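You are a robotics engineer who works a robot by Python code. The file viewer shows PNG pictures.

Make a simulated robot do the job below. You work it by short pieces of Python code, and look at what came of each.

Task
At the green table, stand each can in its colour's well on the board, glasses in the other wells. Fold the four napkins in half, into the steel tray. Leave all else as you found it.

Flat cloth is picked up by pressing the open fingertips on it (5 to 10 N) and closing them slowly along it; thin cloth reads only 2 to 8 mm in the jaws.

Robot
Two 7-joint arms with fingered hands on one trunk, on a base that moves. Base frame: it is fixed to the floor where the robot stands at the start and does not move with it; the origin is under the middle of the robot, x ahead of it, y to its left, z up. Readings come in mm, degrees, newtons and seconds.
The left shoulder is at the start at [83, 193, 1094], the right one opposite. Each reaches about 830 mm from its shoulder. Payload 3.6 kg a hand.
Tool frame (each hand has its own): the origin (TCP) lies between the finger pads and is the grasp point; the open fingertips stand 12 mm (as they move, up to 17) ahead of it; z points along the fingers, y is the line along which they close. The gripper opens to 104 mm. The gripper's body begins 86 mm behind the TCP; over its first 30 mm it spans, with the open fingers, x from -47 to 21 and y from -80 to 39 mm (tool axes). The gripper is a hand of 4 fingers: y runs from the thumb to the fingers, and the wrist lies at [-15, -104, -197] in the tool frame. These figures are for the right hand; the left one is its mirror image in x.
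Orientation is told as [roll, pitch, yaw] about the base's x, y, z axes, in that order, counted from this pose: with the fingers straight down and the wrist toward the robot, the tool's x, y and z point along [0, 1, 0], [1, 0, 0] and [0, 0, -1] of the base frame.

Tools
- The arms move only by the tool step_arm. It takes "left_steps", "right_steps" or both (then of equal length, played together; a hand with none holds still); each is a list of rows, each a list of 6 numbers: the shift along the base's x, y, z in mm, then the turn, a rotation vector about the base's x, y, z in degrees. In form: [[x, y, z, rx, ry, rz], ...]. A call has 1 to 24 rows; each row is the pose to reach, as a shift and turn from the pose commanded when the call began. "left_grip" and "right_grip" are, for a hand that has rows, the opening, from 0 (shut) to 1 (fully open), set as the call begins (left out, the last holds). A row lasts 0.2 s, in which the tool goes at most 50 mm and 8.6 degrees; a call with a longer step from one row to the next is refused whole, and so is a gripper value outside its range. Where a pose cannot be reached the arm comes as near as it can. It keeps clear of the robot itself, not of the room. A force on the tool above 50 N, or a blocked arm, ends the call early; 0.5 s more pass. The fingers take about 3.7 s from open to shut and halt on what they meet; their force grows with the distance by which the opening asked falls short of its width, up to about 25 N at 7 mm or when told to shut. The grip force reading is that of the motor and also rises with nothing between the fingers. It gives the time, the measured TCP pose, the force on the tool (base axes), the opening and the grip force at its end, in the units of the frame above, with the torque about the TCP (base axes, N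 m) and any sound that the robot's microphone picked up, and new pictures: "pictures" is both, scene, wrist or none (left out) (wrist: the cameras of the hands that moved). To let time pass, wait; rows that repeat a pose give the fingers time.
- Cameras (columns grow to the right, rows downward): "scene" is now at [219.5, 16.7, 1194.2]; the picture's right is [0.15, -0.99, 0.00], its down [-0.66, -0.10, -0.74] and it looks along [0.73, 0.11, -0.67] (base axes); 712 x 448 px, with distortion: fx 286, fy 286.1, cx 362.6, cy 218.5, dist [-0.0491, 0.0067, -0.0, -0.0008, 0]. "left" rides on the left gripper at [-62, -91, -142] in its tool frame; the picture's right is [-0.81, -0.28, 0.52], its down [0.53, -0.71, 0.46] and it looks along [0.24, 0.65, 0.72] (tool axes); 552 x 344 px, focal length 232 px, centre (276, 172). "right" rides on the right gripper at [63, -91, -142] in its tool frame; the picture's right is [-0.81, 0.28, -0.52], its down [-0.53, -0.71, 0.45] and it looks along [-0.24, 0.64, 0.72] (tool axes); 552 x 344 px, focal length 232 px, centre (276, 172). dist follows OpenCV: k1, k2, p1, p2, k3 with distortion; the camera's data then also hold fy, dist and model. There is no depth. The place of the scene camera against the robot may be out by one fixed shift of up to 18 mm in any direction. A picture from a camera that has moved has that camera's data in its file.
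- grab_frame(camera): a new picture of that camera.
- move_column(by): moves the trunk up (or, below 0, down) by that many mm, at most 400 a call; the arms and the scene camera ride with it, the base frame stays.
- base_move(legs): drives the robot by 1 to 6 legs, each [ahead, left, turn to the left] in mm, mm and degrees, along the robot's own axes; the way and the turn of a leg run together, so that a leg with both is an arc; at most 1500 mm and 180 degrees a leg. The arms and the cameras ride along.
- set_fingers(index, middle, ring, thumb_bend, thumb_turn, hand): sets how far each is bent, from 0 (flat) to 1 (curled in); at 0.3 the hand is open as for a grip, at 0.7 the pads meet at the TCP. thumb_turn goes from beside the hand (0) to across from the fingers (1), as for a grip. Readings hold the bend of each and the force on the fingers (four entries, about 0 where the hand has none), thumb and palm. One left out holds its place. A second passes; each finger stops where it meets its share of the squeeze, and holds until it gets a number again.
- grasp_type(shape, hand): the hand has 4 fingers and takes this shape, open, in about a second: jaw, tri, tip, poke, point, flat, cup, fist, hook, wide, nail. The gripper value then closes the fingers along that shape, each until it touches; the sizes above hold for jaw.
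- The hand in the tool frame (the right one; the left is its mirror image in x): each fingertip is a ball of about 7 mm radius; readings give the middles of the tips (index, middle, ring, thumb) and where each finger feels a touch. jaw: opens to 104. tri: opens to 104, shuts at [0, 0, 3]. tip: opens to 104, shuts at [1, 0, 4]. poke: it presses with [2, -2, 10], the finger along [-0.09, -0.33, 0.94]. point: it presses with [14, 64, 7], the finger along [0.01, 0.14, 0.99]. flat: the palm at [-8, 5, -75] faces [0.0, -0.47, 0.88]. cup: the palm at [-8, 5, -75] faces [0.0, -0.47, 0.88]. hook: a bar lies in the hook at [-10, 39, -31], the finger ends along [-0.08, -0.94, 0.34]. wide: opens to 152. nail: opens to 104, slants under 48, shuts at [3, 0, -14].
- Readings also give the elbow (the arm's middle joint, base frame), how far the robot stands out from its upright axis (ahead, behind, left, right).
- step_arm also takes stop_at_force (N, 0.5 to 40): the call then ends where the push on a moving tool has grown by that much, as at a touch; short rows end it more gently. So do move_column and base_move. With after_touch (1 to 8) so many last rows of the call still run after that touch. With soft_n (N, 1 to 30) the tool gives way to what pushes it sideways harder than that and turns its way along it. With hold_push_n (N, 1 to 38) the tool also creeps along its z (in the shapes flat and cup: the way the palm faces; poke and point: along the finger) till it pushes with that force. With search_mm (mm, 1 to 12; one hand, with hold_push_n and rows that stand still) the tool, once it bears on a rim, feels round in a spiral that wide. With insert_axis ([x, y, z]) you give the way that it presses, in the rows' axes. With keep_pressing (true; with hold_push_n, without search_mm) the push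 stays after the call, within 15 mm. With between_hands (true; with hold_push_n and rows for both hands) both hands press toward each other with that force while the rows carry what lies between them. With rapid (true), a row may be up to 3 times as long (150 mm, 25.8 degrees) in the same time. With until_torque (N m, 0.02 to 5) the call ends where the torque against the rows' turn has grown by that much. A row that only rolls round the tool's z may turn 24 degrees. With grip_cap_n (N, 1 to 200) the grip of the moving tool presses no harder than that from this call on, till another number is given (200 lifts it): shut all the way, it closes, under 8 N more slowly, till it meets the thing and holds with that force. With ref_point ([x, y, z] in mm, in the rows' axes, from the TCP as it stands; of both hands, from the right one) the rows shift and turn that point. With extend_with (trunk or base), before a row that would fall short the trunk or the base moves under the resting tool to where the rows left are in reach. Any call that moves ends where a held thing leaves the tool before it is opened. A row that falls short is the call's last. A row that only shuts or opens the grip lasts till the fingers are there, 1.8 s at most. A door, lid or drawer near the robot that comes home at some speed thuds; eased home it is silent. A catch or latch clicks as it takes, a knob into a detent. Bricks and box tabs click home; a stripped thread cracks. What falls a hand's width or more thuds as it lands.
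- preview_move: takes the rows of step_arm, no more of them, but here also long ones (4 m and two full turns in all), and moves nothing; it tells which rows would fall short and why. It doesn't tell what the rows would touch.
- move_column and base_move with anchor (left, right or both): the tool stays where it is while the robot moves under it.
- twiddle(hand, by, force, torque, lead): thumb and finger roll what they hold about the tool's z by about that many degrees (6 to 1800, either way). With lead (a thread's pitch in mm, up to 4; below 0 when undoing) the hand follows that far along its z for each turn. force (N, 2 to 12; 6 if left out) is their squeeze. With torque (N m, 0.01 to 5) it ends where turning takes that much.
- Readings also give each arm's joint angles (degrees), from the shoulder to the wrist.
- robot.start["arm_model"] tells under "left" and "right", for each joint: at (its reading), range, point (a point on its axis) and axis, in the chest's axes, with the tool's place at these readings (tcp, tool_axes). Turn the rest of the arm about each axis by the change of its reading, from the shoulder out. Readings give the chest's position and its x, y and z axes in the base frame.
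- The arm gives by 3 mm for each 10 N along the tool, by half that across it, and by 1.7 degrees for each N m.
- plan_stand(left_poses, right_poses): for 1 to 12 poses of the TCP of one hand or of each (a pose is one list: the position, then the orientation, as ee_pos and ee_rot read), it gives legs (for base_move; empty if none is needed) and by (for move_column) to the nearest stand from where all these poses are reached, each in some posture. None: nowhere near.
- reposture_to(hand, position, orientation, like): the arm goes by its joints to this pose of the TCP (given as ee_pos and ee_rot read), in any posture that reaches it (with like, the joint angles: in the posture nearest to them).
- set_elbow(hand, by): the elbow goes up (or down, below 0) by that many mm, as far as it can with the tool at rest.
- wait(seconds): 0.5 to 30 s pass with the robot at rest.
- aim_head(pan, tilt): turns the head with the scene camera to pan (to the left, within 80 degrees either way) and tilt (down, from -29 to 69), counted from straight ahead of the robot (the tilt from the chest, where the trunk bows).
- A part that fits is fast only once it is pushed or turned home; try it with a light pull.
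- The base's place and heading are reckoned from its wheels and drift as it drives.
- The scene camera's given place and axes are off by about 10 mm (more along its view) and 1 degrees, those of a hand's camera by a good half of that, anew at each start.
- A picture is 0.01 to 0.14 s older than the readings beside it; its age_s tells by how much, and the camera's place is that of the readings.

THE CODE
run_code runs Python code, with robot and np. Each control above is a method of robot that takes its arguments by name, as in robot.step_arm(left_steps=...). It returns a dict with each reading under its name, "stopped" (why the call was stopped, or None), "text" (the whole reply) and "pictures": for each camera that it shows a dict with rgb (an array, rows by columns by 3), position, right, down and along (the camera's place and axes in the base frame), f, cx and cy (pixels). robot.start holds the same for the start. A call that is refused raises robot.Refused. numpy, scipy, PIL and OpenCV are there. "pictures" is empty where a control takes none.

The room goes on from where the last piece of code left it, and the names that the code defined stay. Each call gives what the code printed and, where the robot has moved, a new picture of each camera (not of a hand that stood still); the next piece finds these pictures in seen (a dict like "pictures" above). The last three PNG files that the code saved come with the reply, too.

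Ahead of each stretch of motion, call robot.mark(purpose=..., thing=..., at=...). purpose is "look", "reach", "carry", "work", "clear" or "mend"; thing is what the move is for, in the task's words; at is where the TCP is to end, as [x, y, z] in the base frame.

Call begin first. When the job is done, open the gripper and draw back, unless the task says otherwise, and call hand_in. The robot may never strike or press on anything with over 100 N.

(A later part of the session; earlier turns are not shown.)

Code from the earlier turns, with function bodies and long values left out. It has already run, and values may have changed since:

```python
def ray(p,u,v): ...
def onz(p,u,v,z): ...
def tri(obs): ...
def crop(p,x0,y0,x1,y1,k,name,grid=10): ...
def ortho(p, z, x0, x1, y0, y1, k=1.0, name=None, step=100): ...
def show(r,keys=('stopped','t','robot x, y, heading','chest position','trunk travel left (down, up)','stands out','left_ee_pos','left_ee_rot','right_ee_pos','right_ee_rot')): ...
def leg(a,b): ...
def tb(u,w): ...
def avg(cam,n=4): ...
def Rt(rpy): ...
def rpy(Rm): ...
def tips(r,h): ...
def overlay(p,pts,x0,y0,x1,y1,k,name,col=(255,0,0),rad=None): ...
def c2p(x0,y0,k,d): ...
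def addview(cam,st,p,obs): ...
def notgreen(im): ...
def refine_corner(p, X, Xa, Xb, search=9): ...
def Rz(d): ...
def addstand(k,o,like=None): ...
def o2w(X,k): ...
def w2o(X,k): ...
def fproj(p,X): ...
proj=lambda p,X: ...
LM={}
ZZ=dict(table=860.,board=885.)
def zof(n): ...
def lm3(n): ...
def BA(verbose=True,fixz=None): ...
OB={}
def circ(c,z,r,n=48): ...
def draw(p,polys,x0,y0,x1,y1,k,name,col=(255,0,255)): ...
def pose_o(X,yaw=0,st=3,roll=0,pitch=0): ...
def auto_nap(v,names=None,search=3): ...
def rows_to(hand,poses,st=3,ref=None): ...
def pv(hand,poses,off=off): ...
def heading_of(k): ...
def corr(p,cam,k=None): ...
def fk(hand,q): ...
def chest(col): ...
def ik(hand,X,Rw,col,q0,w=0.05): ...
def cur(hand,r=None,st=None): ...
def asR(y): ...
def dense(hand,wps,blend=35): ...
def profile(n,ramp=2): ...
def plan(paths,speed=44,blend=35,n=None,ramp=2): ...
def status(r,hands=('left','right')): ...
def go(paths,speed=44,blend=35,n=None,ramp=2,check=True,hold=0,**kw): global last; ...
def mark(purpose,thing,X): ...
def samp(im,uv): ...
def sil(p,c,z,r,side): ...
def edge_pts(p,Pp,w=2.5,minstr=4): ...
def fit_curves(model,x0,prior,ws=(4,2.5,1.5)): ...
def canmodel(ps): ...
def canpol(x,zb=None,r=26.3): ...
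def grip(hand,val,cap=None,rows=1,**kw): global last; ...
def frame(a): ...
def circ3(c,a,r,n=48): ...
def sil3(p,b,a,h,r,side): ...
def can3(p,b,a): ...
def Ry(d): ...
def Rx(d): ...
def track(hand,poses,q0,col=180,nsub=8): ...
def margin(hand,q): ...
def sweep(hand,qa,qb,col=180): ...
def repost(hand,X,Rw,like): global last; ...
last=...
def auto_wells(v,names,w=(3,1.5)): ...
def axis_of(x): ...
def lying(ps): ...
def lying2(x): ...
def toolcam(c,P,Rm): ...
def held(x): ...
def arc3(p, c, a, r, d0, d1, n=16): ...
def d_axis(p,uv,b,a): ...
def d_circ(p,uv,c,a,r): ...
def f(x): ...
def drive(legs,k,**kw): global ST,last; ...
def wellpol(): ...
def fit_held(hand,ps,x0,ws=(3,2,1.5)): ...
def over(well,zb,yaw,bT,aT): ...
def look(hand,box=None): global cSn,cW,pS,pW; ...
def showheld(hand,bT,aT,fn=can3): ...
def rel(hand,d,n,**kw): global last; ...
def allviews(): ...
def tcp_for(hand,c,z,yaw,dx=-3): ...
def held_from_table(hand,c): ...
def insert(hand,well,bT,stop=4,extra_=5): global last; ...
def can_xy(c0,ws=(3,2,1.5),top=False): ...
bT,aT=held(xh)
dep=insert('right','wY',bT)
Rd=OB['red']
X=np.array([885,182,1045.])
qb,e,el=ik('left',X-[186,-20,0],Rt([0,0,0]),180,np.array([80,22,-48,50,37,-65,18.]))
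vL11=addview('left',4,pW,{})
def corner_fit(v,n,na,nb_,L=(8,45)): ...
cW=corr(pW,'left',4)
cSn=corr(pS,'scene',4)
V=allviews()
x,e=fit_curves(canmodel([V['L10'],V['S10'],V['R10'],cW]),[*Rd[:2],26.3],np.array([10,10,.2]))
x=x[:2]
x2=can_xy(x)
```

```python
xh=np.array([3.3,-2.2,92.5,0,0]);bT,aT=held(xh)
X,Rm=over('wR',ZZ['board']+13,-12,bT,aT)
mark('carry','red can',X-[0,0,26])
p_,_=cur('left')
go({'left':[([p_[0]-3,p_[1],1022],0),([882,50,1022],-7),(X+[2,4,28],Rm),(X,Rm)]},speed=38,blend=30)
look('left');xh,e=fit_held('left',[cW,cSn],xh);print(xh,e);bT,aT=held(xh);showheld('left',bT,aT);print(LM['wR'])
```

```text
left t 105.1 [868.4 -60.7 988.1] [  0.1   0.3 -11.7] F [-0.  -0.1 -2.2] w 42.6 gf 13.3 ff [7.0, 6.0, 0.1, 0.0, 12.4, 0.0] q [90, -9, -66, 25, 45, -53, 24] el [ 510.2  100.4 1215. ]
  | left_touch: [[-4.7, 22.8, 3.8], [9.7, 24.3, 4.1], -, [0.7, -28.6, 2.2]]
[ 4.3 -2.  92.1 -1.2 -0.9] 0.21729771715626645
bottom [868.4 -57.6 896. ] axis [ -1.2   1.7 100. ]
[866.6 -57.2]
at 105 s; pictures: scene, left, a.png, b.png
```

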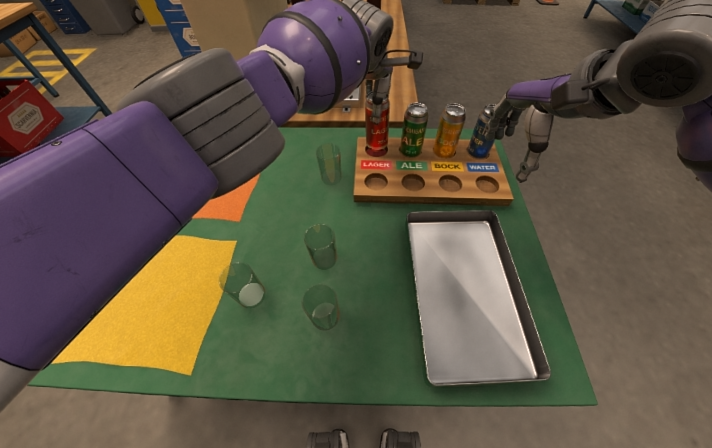

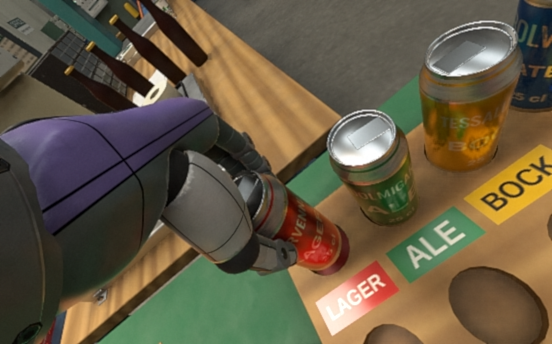

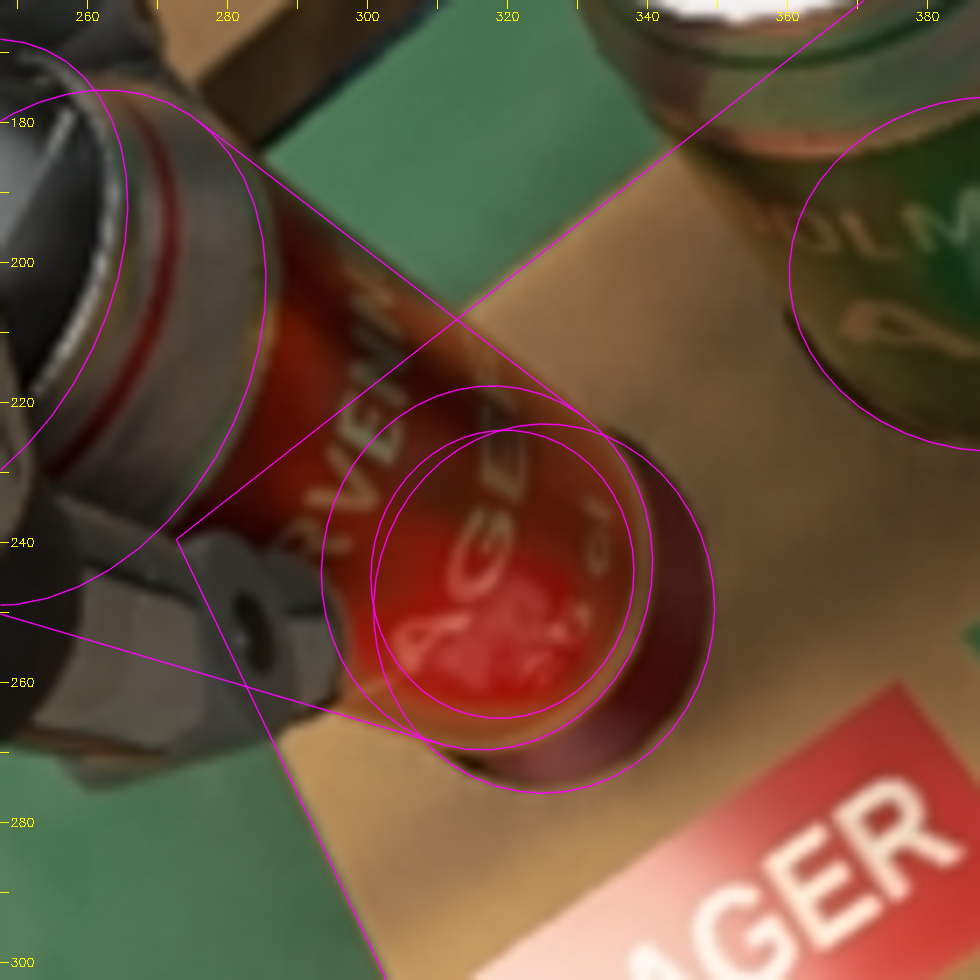

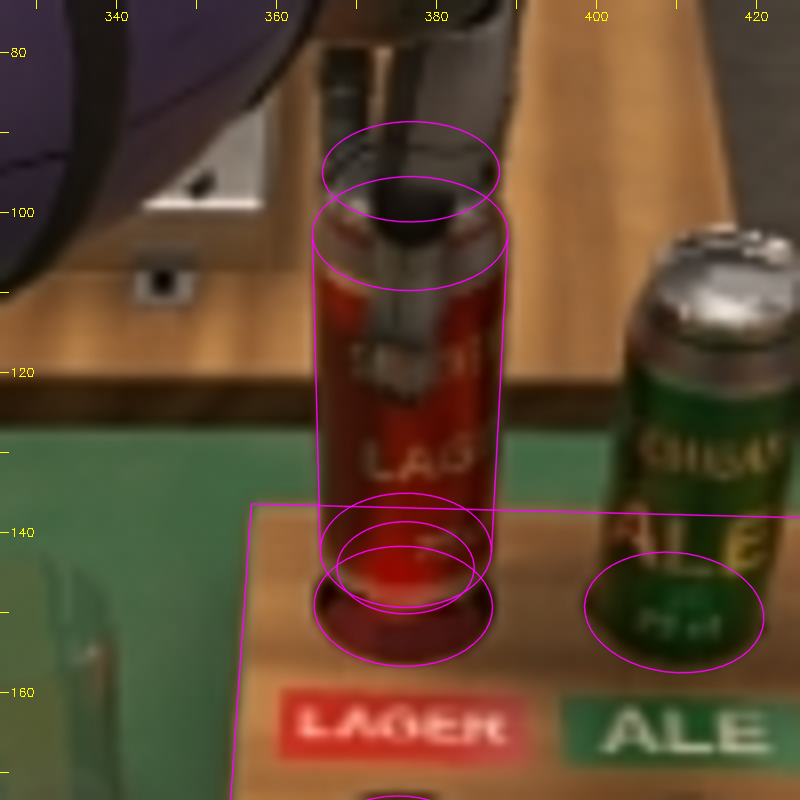

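```python
dep=insert('left','wR',bT)
if dep>10:
    mark('clear','red can',[*LM['wR'],1040]);grip('left',0.72)
V=allviews();V['L11']=corr(vL11['p'],'left',4)
ZT=856.
def glasscurves(p,c,zb,H,r0,r1,a=(0,0,1)):
    h=np.linspace(6,H-6,18);b=np.array([c[0],c[1],zb]);a=np.array(a,float)
    return [sil3(p,b,a,h,r0+(r1-r0)*h/H,sd) for sd in (1,-1)]+[arc3(p,b,a,r0,-70,70,14),arc3(p,b+a*H,a,r1,110,250,14)]
GV=dict(g1=['R3','R10','S10','L10','S3'],g2=['L3','R5','R6','S10','L10'],g3=['L3','R3','S10','S3','R7'],g4=['L3','R5','R6','R7','S10'])
def gm(x):
    return [(V[k],Pp) for i,n in enumerate(GV) for k in GV[n] for Pp in glasscurves(V[k],x[4+2*i:6+2*i],x[0],x[1],x[2],x[3])]
x0=np.array([855,84,22.5,26,*np.concatenate([OB[n][:2] for n in GV])])
xg,e=fit_curves(gm,x0,np.full(12,10.),ws=(3,2,1.5,1));print(xg,e)
GP=xg[:4].copy()
for i,n in enumerate(GV): OB[n]=np.array([*xg[4+2*i:6+2*i],GP[0]+GP[1]])
def gpol(c,zb=None): 
    zb=GP[0] if zb is None else zb;return [circ(c,zb,GP[2]),circ(c,zb+GP[1],GP[3])]
draw(V['R10'],gpol(OB['g1']),20,70,140,190,7,'a.png');draw(V['R6'],sum([gpol(OB[n]) for n in GV],[]),150,0,360,190,5,'b.png');draw(V['S10'],sum([gpol(OB[n]) for n in GV],[]),205,130,365,340,5,'c.png')
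```

```text
STOPPED: stopped in row 8 (left hand): the force on the tool changed by as much as was asked; the commanded pose now lies on the row's line, as far along as the tool got
left t 107.3 [866.5 -60.4 962. ] [  0.1   0.3 -11.7] F [ 0.3 -0.1 -2. ] w 42.9 gf 12.8 ff [6.8, 6.1, 0.1, 0.0, 12.4, 0.0] q [90, -12, -76, 17, 56, -47, 23] el [ 505.6   84.  1213. ]
  | left_touch: [[-3.8, 22.8, 4.1], [10.4, 23.9, 3.6], -, [-0.1, -28.4, 2.8]]
bottom [866.5 -57.3 869.9] below top 12.634484527550626
left t 108.7 [865.9 -59.8 961.6] [  0.1   0.3 -11.6] F [0.2 0.  0.2] w 75.2 gf 0.1 ff [0.0, 0.1, 0.0, 0.0, 0.0, 0.0] q [90, -11, -76, 19, 55, -47, 24] el [ 506.9   88.9 1212. ]
[[-6.1, 44.8, 4.5], [11.0, 45.3, 4.7], [27.2, 45.1, 1.2], [0.2, -45.9, 3.2]]
[855.8  81.8  24.2  26.7 797.1  52.6 504.6 182.1 578.5  53.6 465.6  43.3] 0.24764601658851929
at 109 s; pictures: scene, left, a.png, b.png, c.png
```

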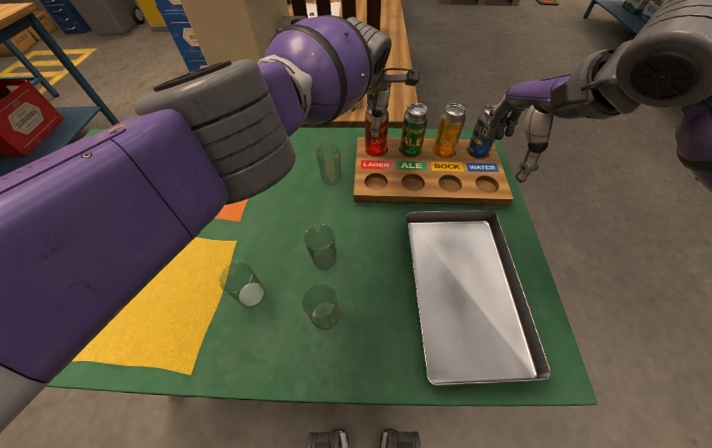

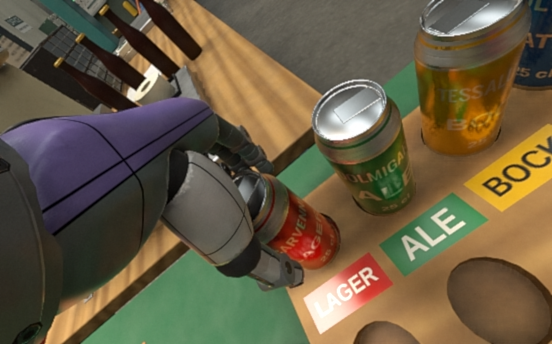

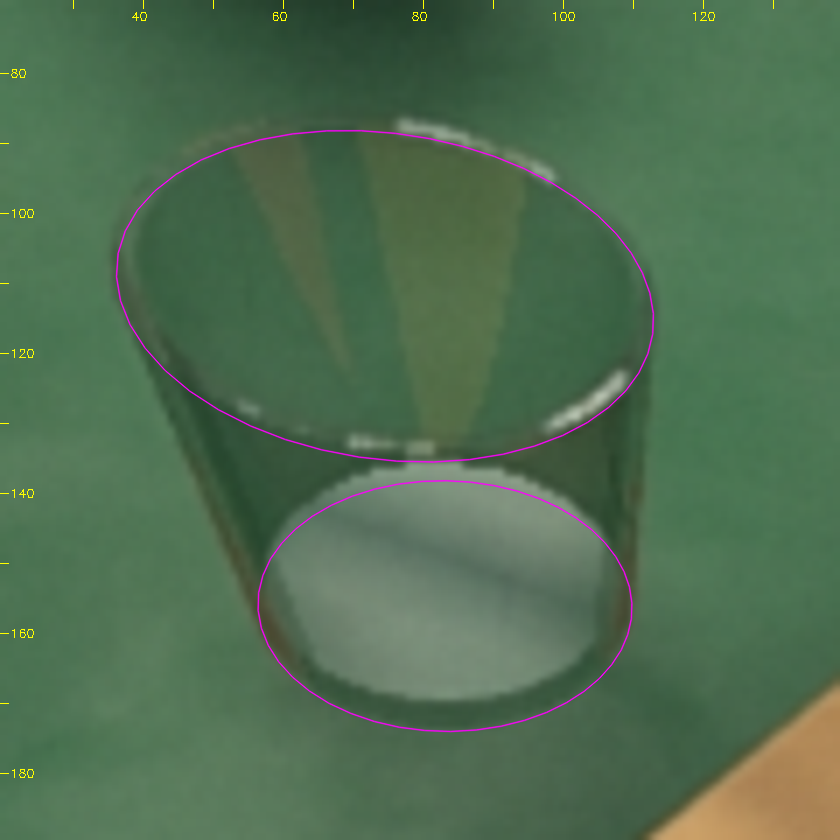

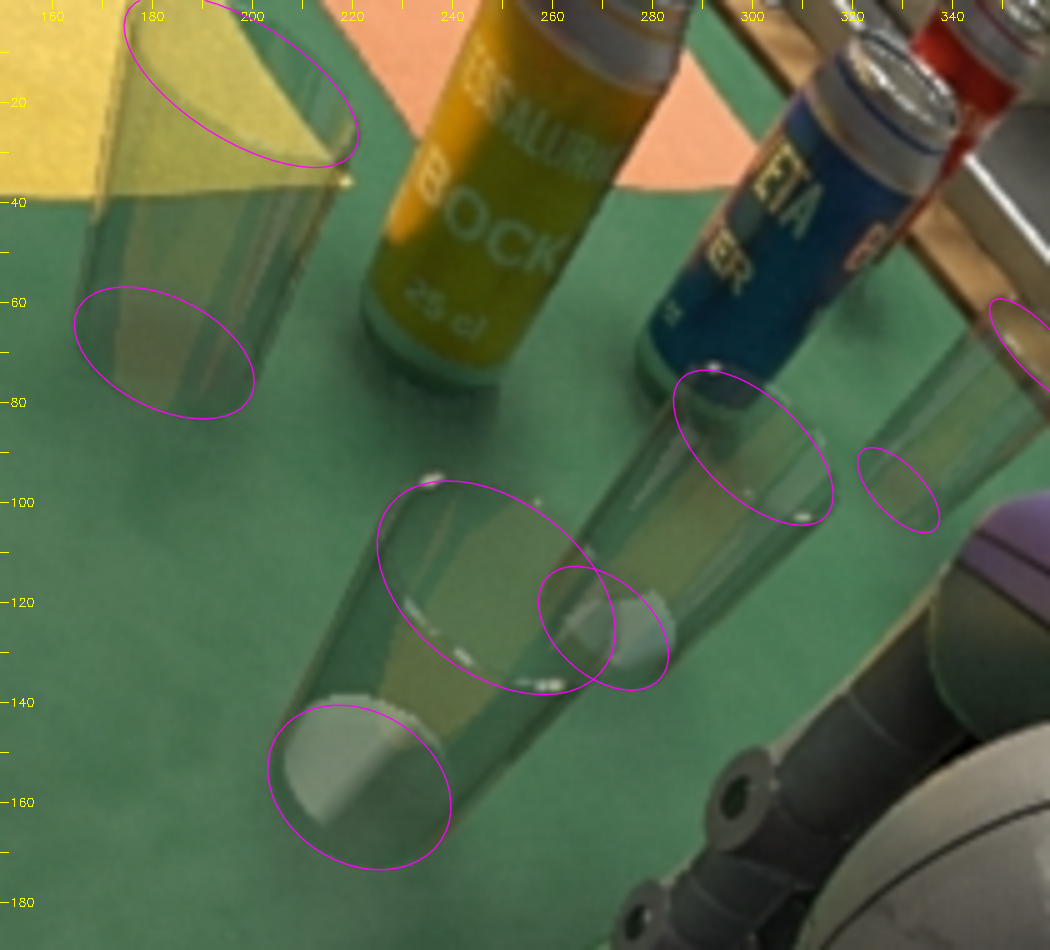

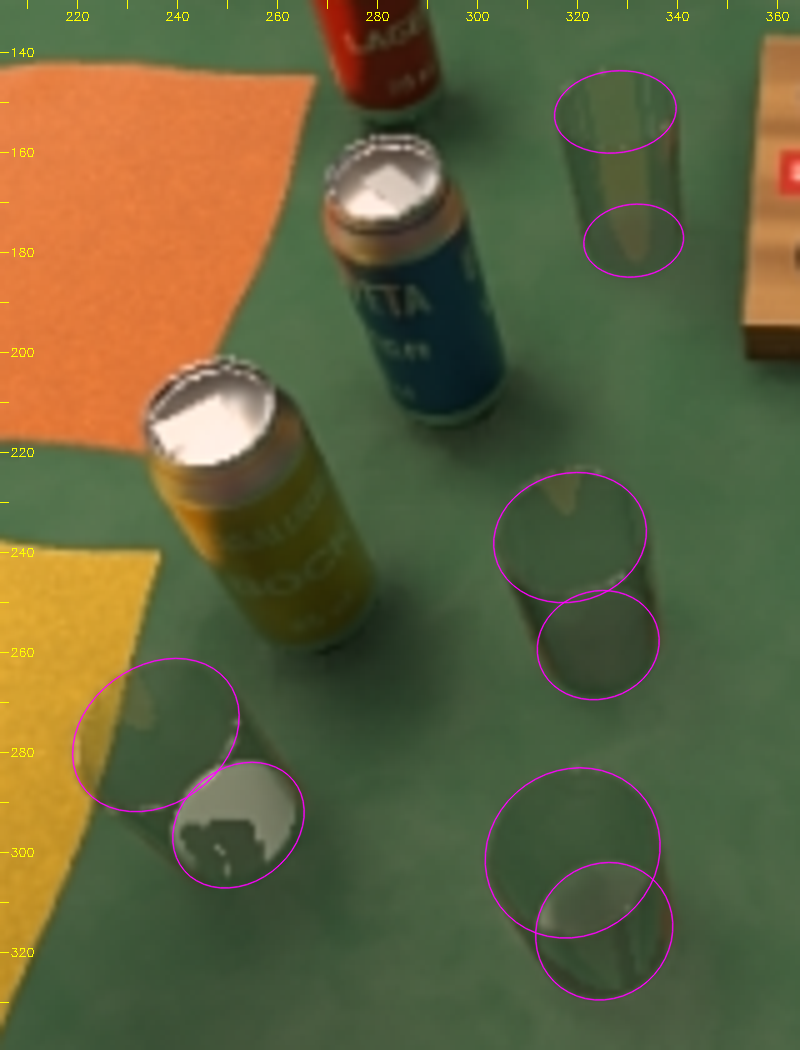

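```python
GP[1]=83
def glass_xy(c0,ps,ws=(3,2,1.5,1)):
    x,e=fit_curves(lambda x:[(p,Pp) for p in ps for Pp in glasscurves(p,x,*GP)],c0[:2],np.array([5,5.]),ws=ws);print('glass off',x-c0[:2],round(e,2));return x
def showglass(c,name='a.png'):
    u,v=proj(cW,[c[0],c[1],900])[0].astype(int);draw(cW,gpol(c),max(u-70,0),max(v-70,0),min(u+70,552),min(v+70,344),7,name)
g=OB['g1'];p_,_=cur('left')
mark('reach','glass',[g[0],g[1],917])
go({'left':[([p_[0],p_[1],1050],-12),(tcp_for('left',g,1050,-8),-8),(tcp_for('left',g,962,-8),-8)]},blend=28,speed=38)
look('left');x=glass_xy(g,[cW]);showglass(x)
```

```text
left t 111.1 [797.2  49.9 961.8] [ 0.1 -0.1 -8.3] F [ 0.2 -0.1  0.4] w 75.6 gf 0.1 ff [0.0, 0.0, 0.1, 0.1, 0.1, 0.0] q [86, 26, -82, 77, 45, -60, 51] el [ 492.   283.1 1189. ]
glass off [1.3 0.2] 0.2
at 111 s; pictures: scene, left, a.png
```

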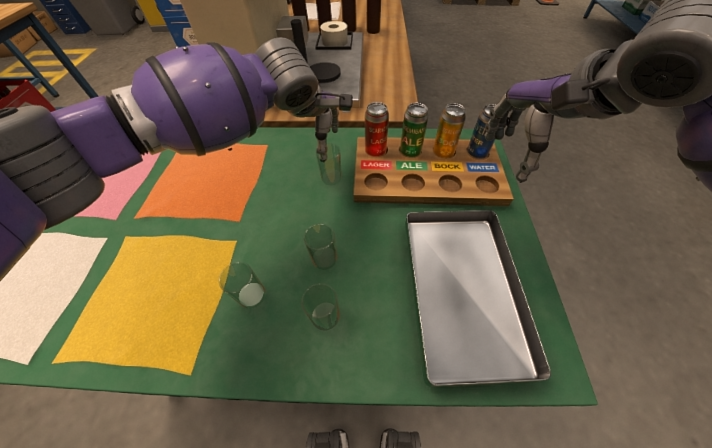

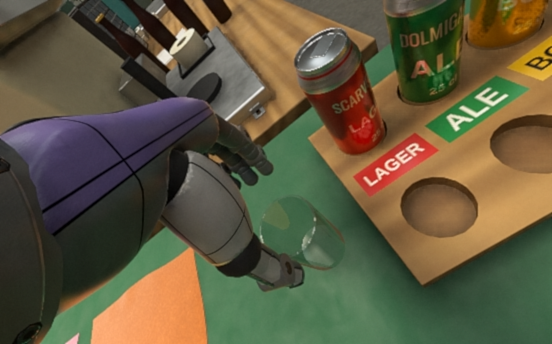

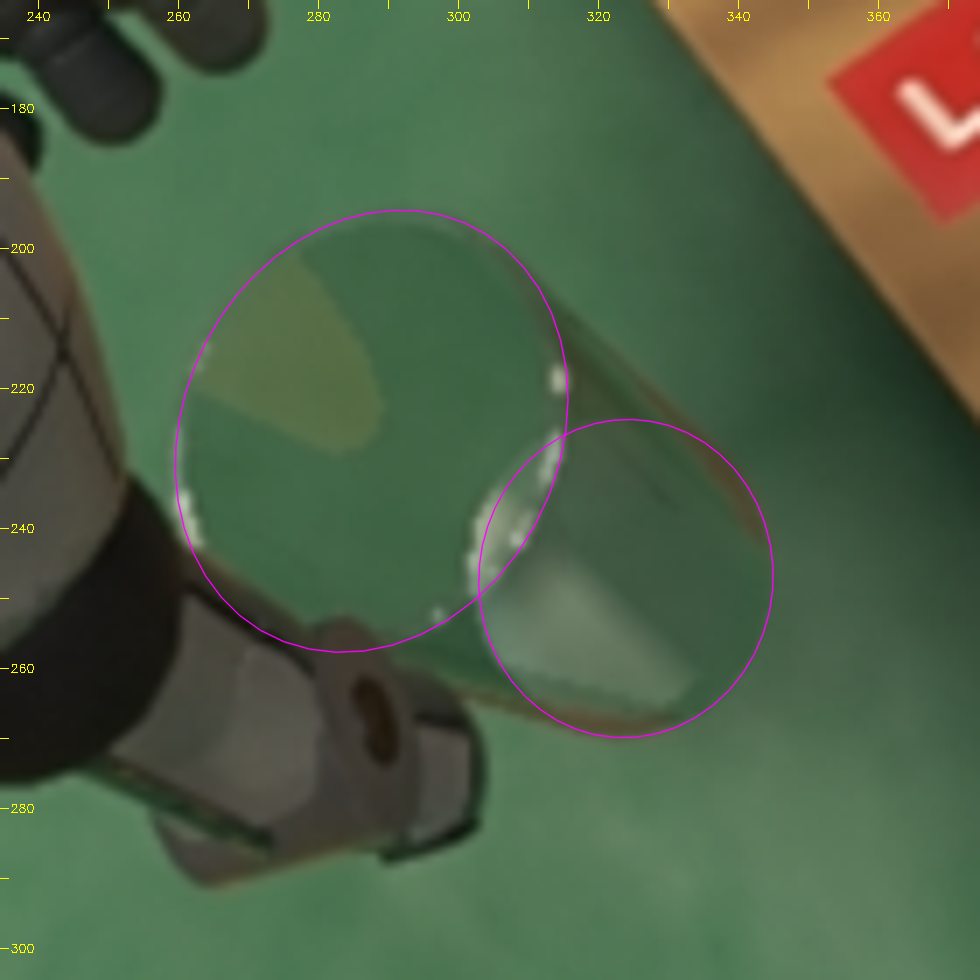

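```python
vL12=addview('left',4,pW,{});auto_wells(vL12,['f1']);corner_fit(vL12,'bFL','bFR','bBL');auto_nap(vL12,['nO_BR'])
x=(x+g[:2])/2
go({'left':[(tcp_for('left',x,918,-8),-8)]},speed=22)
grip('left',0.39,cap=9,rows=2)
def glass3(p,b,a): return glasscurves(p,b,b[2],*GP[1:],a=a)+[circ3(b,a,GP[2]),circ3(b+GP[1]*np.array(a),a,GP[3])]
def fit_heldg(hand,ps,x0,ws=(3,2,1.5,1)):
    Pg,Rg=cur(hand);ts=[toolcam(p,Pg,Rg) for p in ps];H,r0,r1=GP[1:]
    def m(x):
        b,a=held(x);out=[]
        for i,t in enumerate(ts):
            for sd in (1,-1):
                h=np.linspace(5,70,18);Pp=sil3(t,b,a,h,r0+(r1-r0)*h/H,sd)
                if i==0 and proj(t,Pp)[:,1].mean()>proj(t,b+38*a)[0,1]: continue
                out.append((t,Pp))
            out.append((t,arc3(t,b,a,r0,-72,72,20)))
        return out
    return fit_curves(m,x0,np.array([2,1,1,1.5,1.5]),ws=ws)
Pg,Rg=cur('left');b=Rg.T@(np.array([*x,GP[0]])-Pg);xh=np.array([*b,0,0]);print(xh)
look('left');xh,e=fit_heldg('left',[cW,cSn],xh);print(xh,e);bT,aT=held(xh);showheld('left',bT,aT,glass3)
```

```text
f1 [ 0.9  0.4 26.2] 0.04
bFL [1.  0.6] 0.1179045240891434
left t 112.4 [796.9  49.6 918.2] [-0.4  0.  -7.8] F [0.2 0.  0.2] w 75.6 gf 0.0 ff [0.1, 0.0, 0.1, 0.0, 0.0, 0.0] q [82, 24, -84, 72, 43, -54, 52] el [ 488.5  274.8 1171. ]
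left t 113.8 [797.   49.5 918. ] [-0.4  0.  -7.8] F [ 0.  -0.2  0. ] w 46.5 gf 9.3 ff [4.0, 2.7, 0.0, 0.0, 7.4, 0.0] q [82, 24, -84, 72, 43, -54, 52] el [ 488.2  273.8 1170. ]
  | left_touch: [[-3.8, 25.9, 3.7], [9.1, 25.8, 3.0], -, [-0.2, -25.3, 3.2]]
[[-7.2, 30.3, 4.1], [11.7, 31.3, 3.5], [26.7, 24.7, 0.6], [0.3, -31.2, 3.0]]
[ 3.8  0.3 62.2  0.   0. ]
[ 3.3  0.6 62.  -0.9  0.3] 0.3138808774349074
bottom [799.   52.4 856. ] axis [ -1.5   0.3 100. ]
at 114 s; pictures: scene, left, a.png, b.png
```

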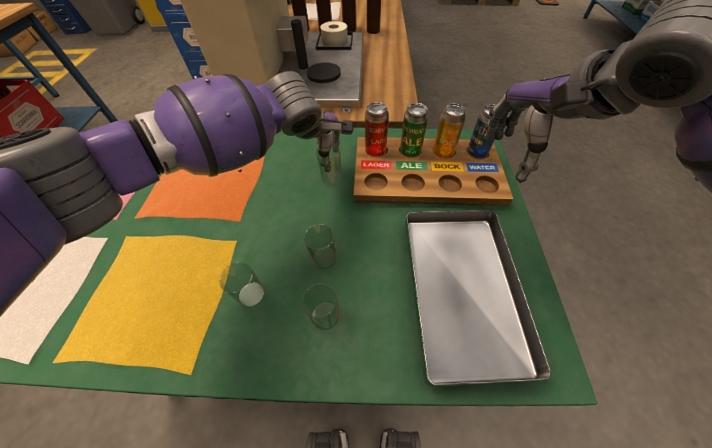

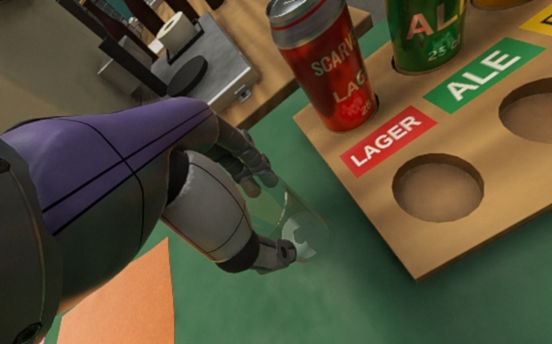

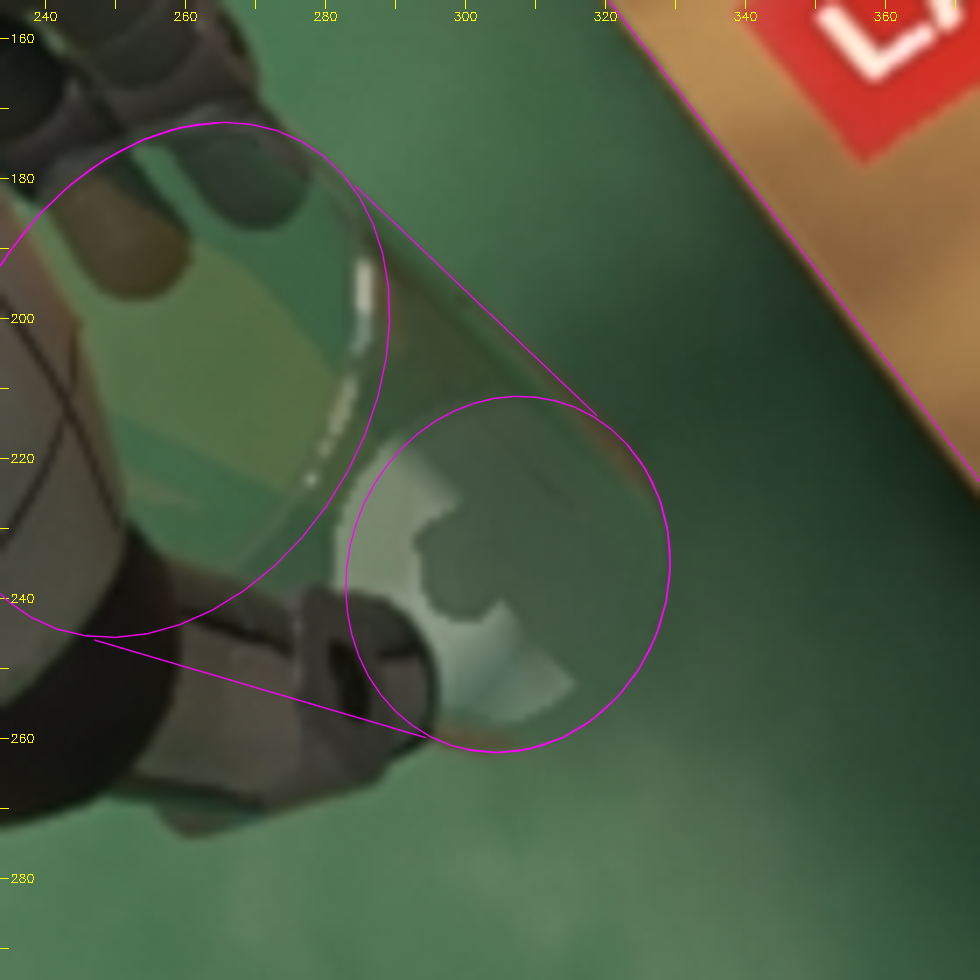

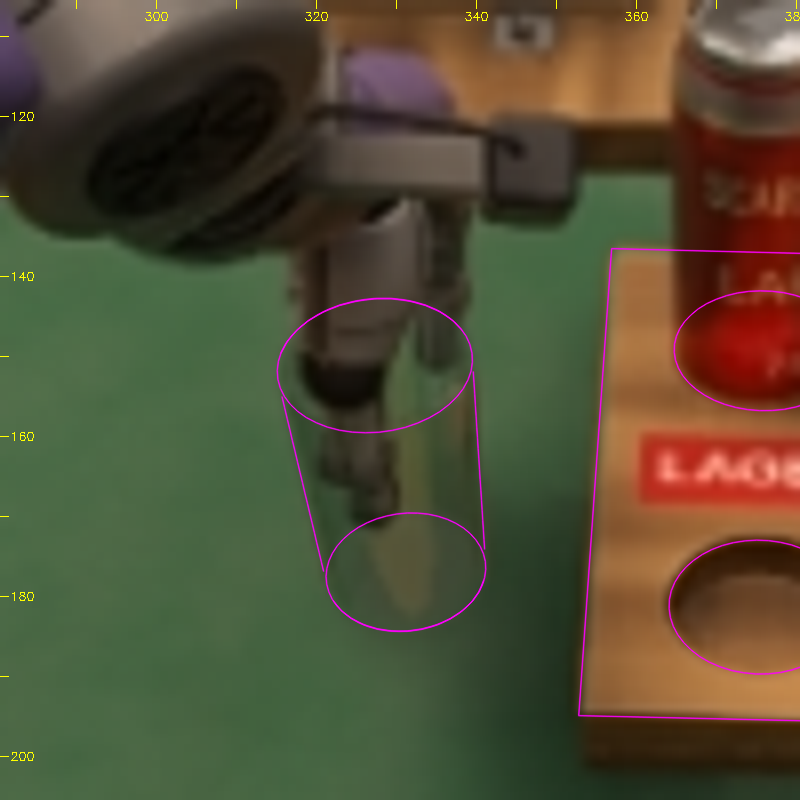

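```python
BA(False)
xh[3:]=0;bT,aT=held(xh)
X,Rm=over('f2',ZZ['board']+7,-12,bT,aT)
mark('carry','glass',X-[0,0,21]);p_,_=cur('left')
go({'left':[([p_[0]-5,p_[1],975],-8),([750,15,978],-10),(X+[-4,3,24],Rm),(X,Rm)]},speed=34,blend=24)
look('left');xh,e=fit_heldg('left',[cW,cSn],xh);print(xh,e);bT,aT=held(xh);showheld('left',bT,aT,glass3);print(LM['f2'])
```

```text
left t 116.5 [ 753.1 -139.9  952.6] [  0.4  -0.2 -11.9] F [-0.1 -0.2 -0.9] w 45.9 gf 9.8 ff [4.0, 2.8, 0.1, 0.0, 7.4, 0.0] q [86, 0, -86, 65, 39, -65, 62] el [ 508.6  144.4 1181. ]
  | left_touch: [[-4.2, 26.1, 3.8], [9.1, 25.6, 3.3], -, [-0.6, -26.2, 2.9]]
[ 4.   0.7 61.8 -0.4 -1.9] 0.19761120788170633
bottom [ 755.  -137.8  890.8] axis [ -0.5   2.7 100. ]
[ 754.3 -136.8]
at 116 s; pictures: scene, left, a.png, b.png
```

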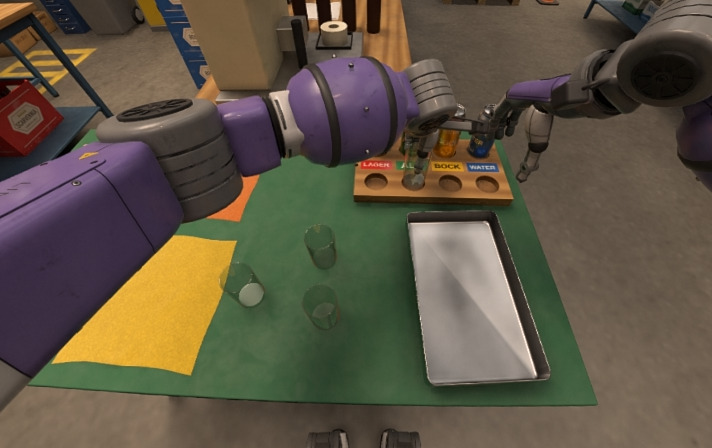

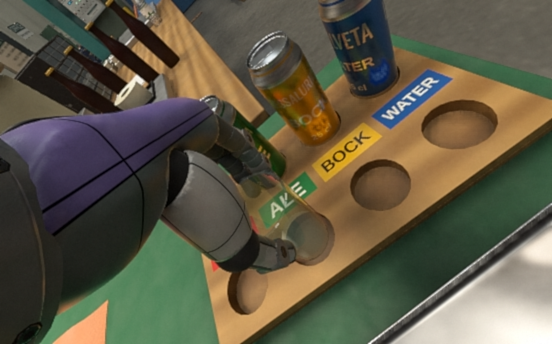

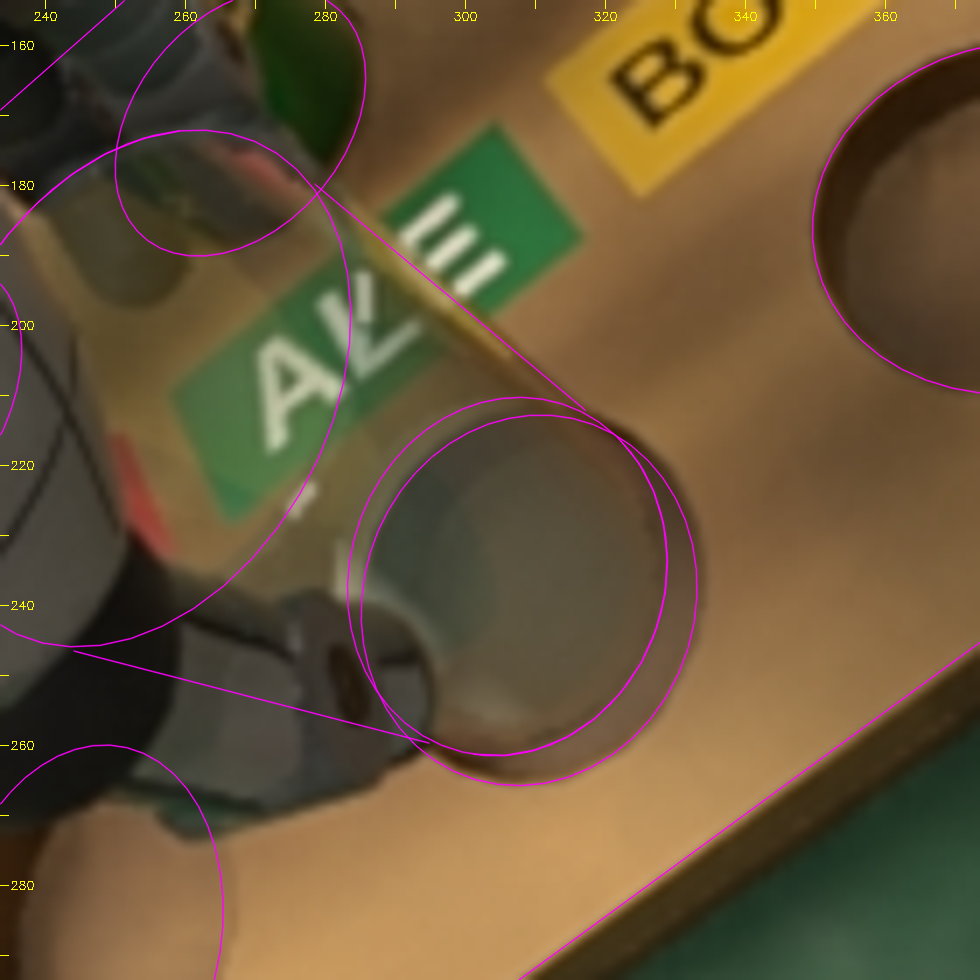

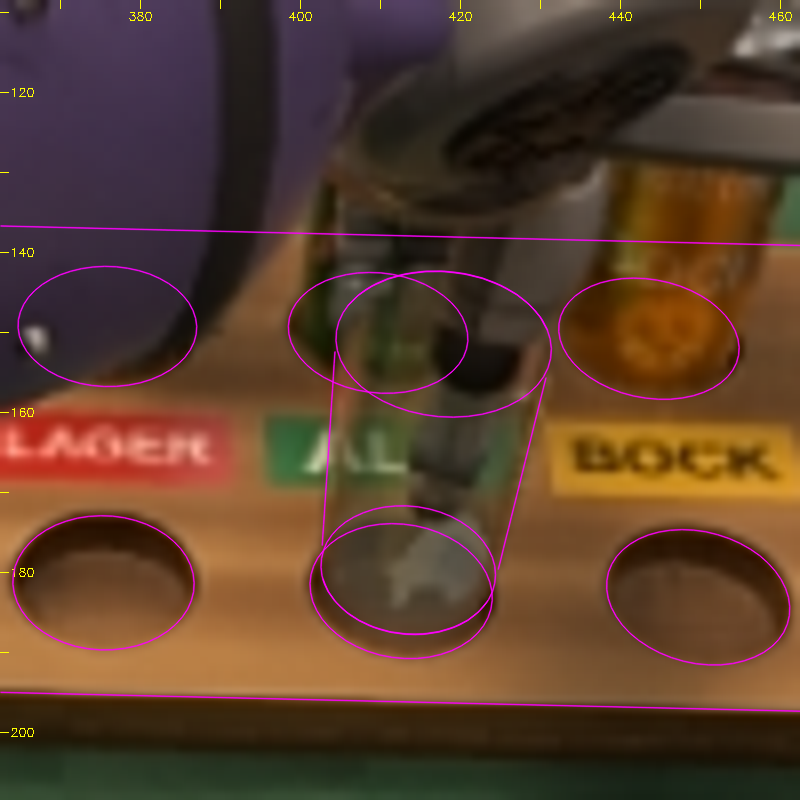

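```python
dep=insert('left','f2',bT,stop=3)
look('left');showheld('left',bT,aT,glass3)
```

```text
STOPPED: stopped in row 6 (left hand): the force on the tool changed by as much as was asked; the commanded pose now lies on the row's line, as far along as the tool got
left t 118.4 [ 752.7 -139.3  930.1] [  0.3  -0.2 -11.9] F [ 0.2  0.  -0.6] w 45.9 gf 9.5 ff [4.8, 3.5, 0.1, 0.0, 7.9, 0.0] q [83, -1, -87, 63, 37, -63, 62] el [ 504.4  140.4 1169. ]
  | left_touch: [[-3.6, 26.4, 4.3], [9.4, 26.0, 3.8], -, [0.7, -25.6, 2.6]]
bottom [ 754.5 -137.3  868.3] below top 14.656321844060244
bottom [ 754.5 -137.3  868.3] axis [ -0.5   2.9 100. ]
at 118 s; pictures: scene, left, a.png, b.png
```

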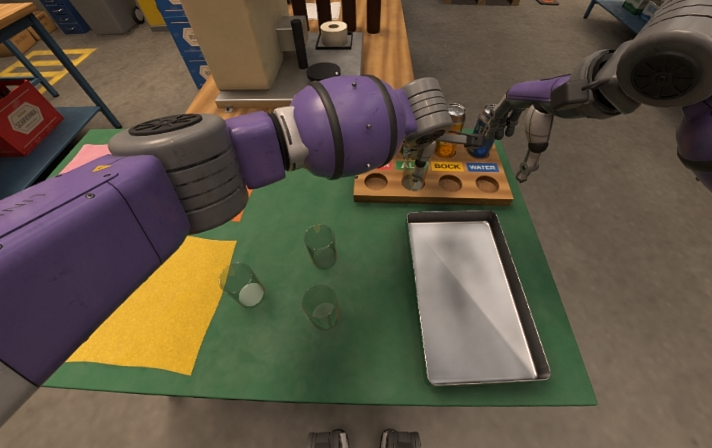

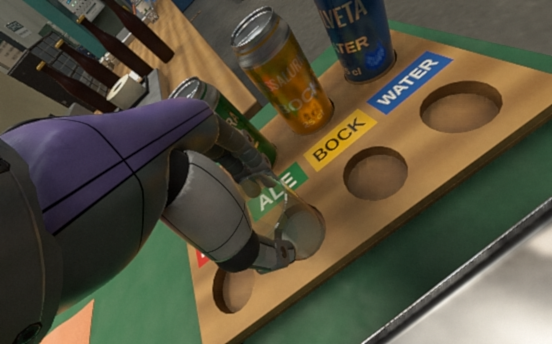

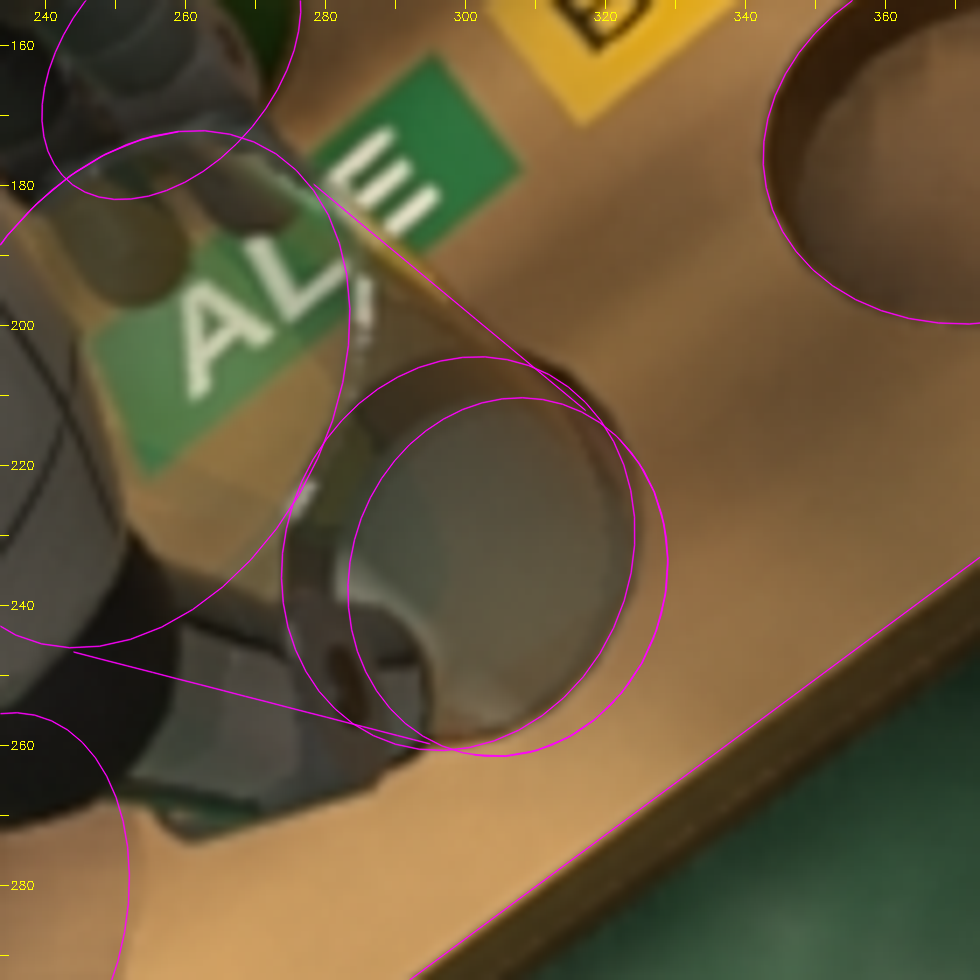

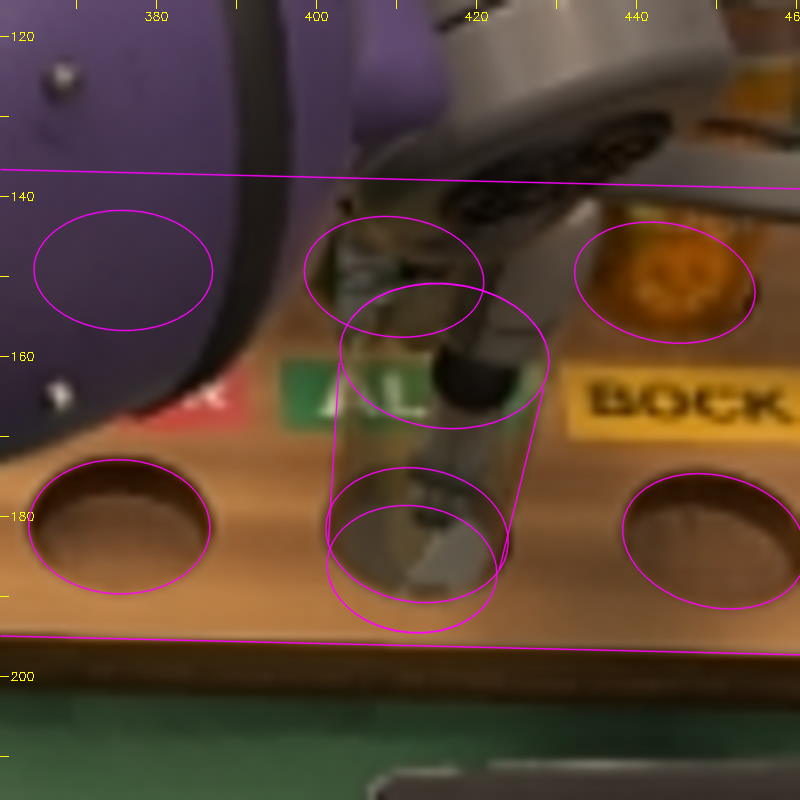

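```python
def release_and_reach(hand,g,yaw,via=None):
    mark('clear','glass',cur(hand)[0]+[0,0,60]);grip(hand,0.69)
    p_,R_c=cur(hand);mark('reach','glass',[g[0],g[1],917])
    T=tcp_for(hand,g,1000,yaw);d=(p_-T)[:2];d=d/np.linalg.norm(d)*25
    go({hand:[([p_[0],p_[1],998],R_c),(T+[d[0],d[1],0],yaw),(tcp_for(hand,g,962,yaw),yaw)]},blend=26,speed=42)
def take_glass(hand,g,yaw):
    global xh,bT,aT
    look(hand);x=glass_xy(g,[cW]);showglass(x,'c.png')
    if np.linalg.norm(x-g[:2])>4: raise Exception('check')
    x=(x+g[:2])/2
    go({hand:[(tcp_for(hand,x,918,yaw),yaw)]},speed=22)
    grip(hand,0.39,cap=9,rows=2)
    Pg,Rg=cur(hand);b=Rg.T@(np.array([*x,GP[0]])-Pg);xh=np.array([*b,0,0]);print(xh)
    look(hand);xh,e=fit_heldg(hand,[cW],xh);print(xh,e);bT,aT=held(xh);showheld(hand,bT,aT,glass3)
release_and_reach('left',OB['g2'],-20)
take_glass('left',OB['g2'],-20)
```

```text
left t 120.0 [ 752.6 -139.1  929.1] [  0.3  -0.2 -11.9] F [ 0.1 -0.   0.1] w 71.0 gf 0.0 ff [0.0, 0.0, 0.0, 0.0, 0.1, 0.0] q [83, -1, -87, 63, 37, -63, 62] el [ 503.4  140.7 1169. ]
[[-5.5, 43.4, 3.3], [10.8, 43.1, 3.8], [27.5, 43.3, 1.2], [-0.6, -44.2, 3.3]]
left hand would fall short: row 12, 13, 14 (row 12: joint 4 at its end (1 is at the shoulder); short by 16.0 mm and 0.0 degrees; the last pose is in reach with the trunk moved by -350.0 mm; with extend_with the robot looks for a place from which the rows are in reach)
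left fingertips at the last pose, as now bent (base frame): [[1212.0, 45.0, 958.0], [1195.0, 46.0, 958.0], [1179.0, 48.0, 961.0], [1199.0, -41.0, 960.0]]
Traceback (most recent call last):
  File "code54", line 16, in <module>
    release_and_reach('left',OB['g2'],-20)
    ~~~~~~~~~~~~~~~~~^^^^^^^^^^^^^^^^^^^^^
  File "code54", line 6, in release_and_reach
    go({hand:[([p_[0],p_[1],998],R_c),(T+[d[0],d[1],0],yaw),(tcp_for(hand,g,962,yaw),yaw)]},blend=26,speed=42)
    ~~^^^^^^^^^^^^^^^^^^^^^^^^^^^^^^^^^^^^^^^^^^^^^^^^^^^^^^^^^^^^^^^^^^^^^^^^^^^^^^^^^^^^^^^^^^^^^^^^^^^^^^^^
  File "code17", line 50, in go
    if 'fall short' in t: print(t[:700]);raise Exception('short')
                                         ^^^^^^^^^^^^^^^^^^^^^^^^
Exception: short
at 120 s; pictures: scene, left
```

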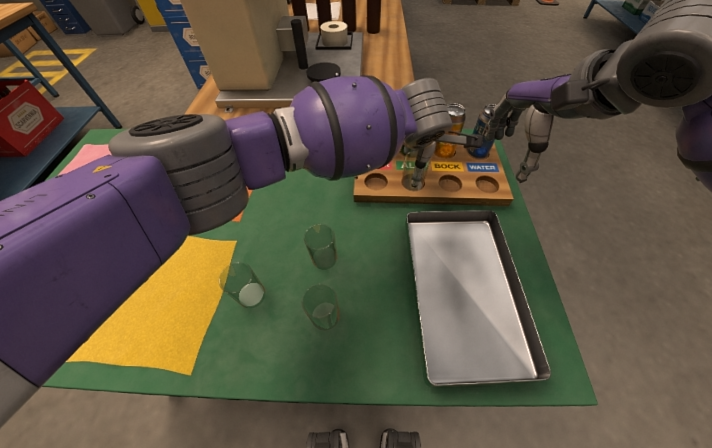

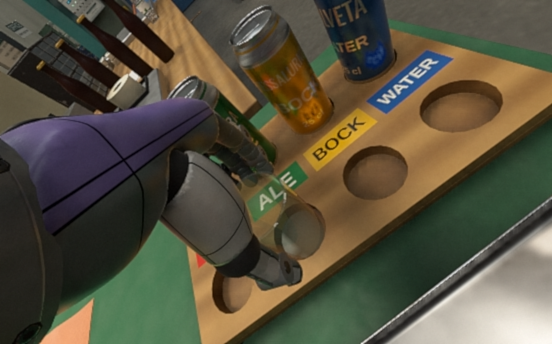

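```python
def reach_glass(hand,g,yaw):
    p_,R_c=cur(hand);mark('reach','glass',[g[0],g[1],917])
    T=tcp_for(hand,g,1000,yaw);d=(p_-T)[:2];d=d/np.linalg.norm(d)*25
    w=[([p_[0],p_[1],998],R_c)] if p_[2]<990 else []
    go({hand:w+[(T+[d[0],d[1],0],yaw),(tcp_for(hand,g,962,yaw),yaw)]},blend=26,speed=42)
reach_glass('left',OB['g3'],-20)
take_glass('left',OB['g3'],-20)
```

```text
left t 122.4 [576.7  51.  962.3] [ -0.3   0.  -20.1] F [ 0.2 -0.1  0. ] w 71.6 gf 0.1 ff [0.0, 0.0, 0.0, 0.1, 0.0, 0.1] q [78, 47, -87, 130, 31, -73, 68] el [ 421.1  384.  1178. ]
glass off [-1.2  1.7] 0.25
left t 123.6 [577.1  51.8 917.9] [  0.2   0.4 -20.1] F [0.1 0.1 0. ] w 71.6 gf 0.0 ff [0.0, 0.0, 0.0, 0.0, 0.0, 0.0] q [74, 46, -90, 126, 25, -69, 69] el [ 416.6  379.  1159. ]
left t 125.0 [577.2  51.9 917.9] [  0.2   0.3 -20. ] F [0.2 0.2 0.1] w 44.9 gf 9.5 ff [5.0, 2.8, 0.0, 0.1, 7.5, 0.0] q [74, 46, -90, 126, 25, -69, 69] el [ 416.6  379.  1159. ]
  | left_touch: [[-5.0, 23.8, 3.6], [9.8, 24.3, 4.2], -, [1.3, -27.3, 3.3]]
[[-5.6, 28.8, 4.6], [11.2, 29.2, 3.7], [27.3, 23.6, -0.1], [0.0, -31.8, 2.8]]
[ 2.4  0.1 62.1  0.   0. ]
[ 1.6  0.3 61.8 -0.5 -0.4] 0.1753853523965815
bottom [578.2  53.  856.1] axis [ -0.2   0.4 100. ]
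at 125 s; pictures: scene, left, c.png, a.png, b.png
```

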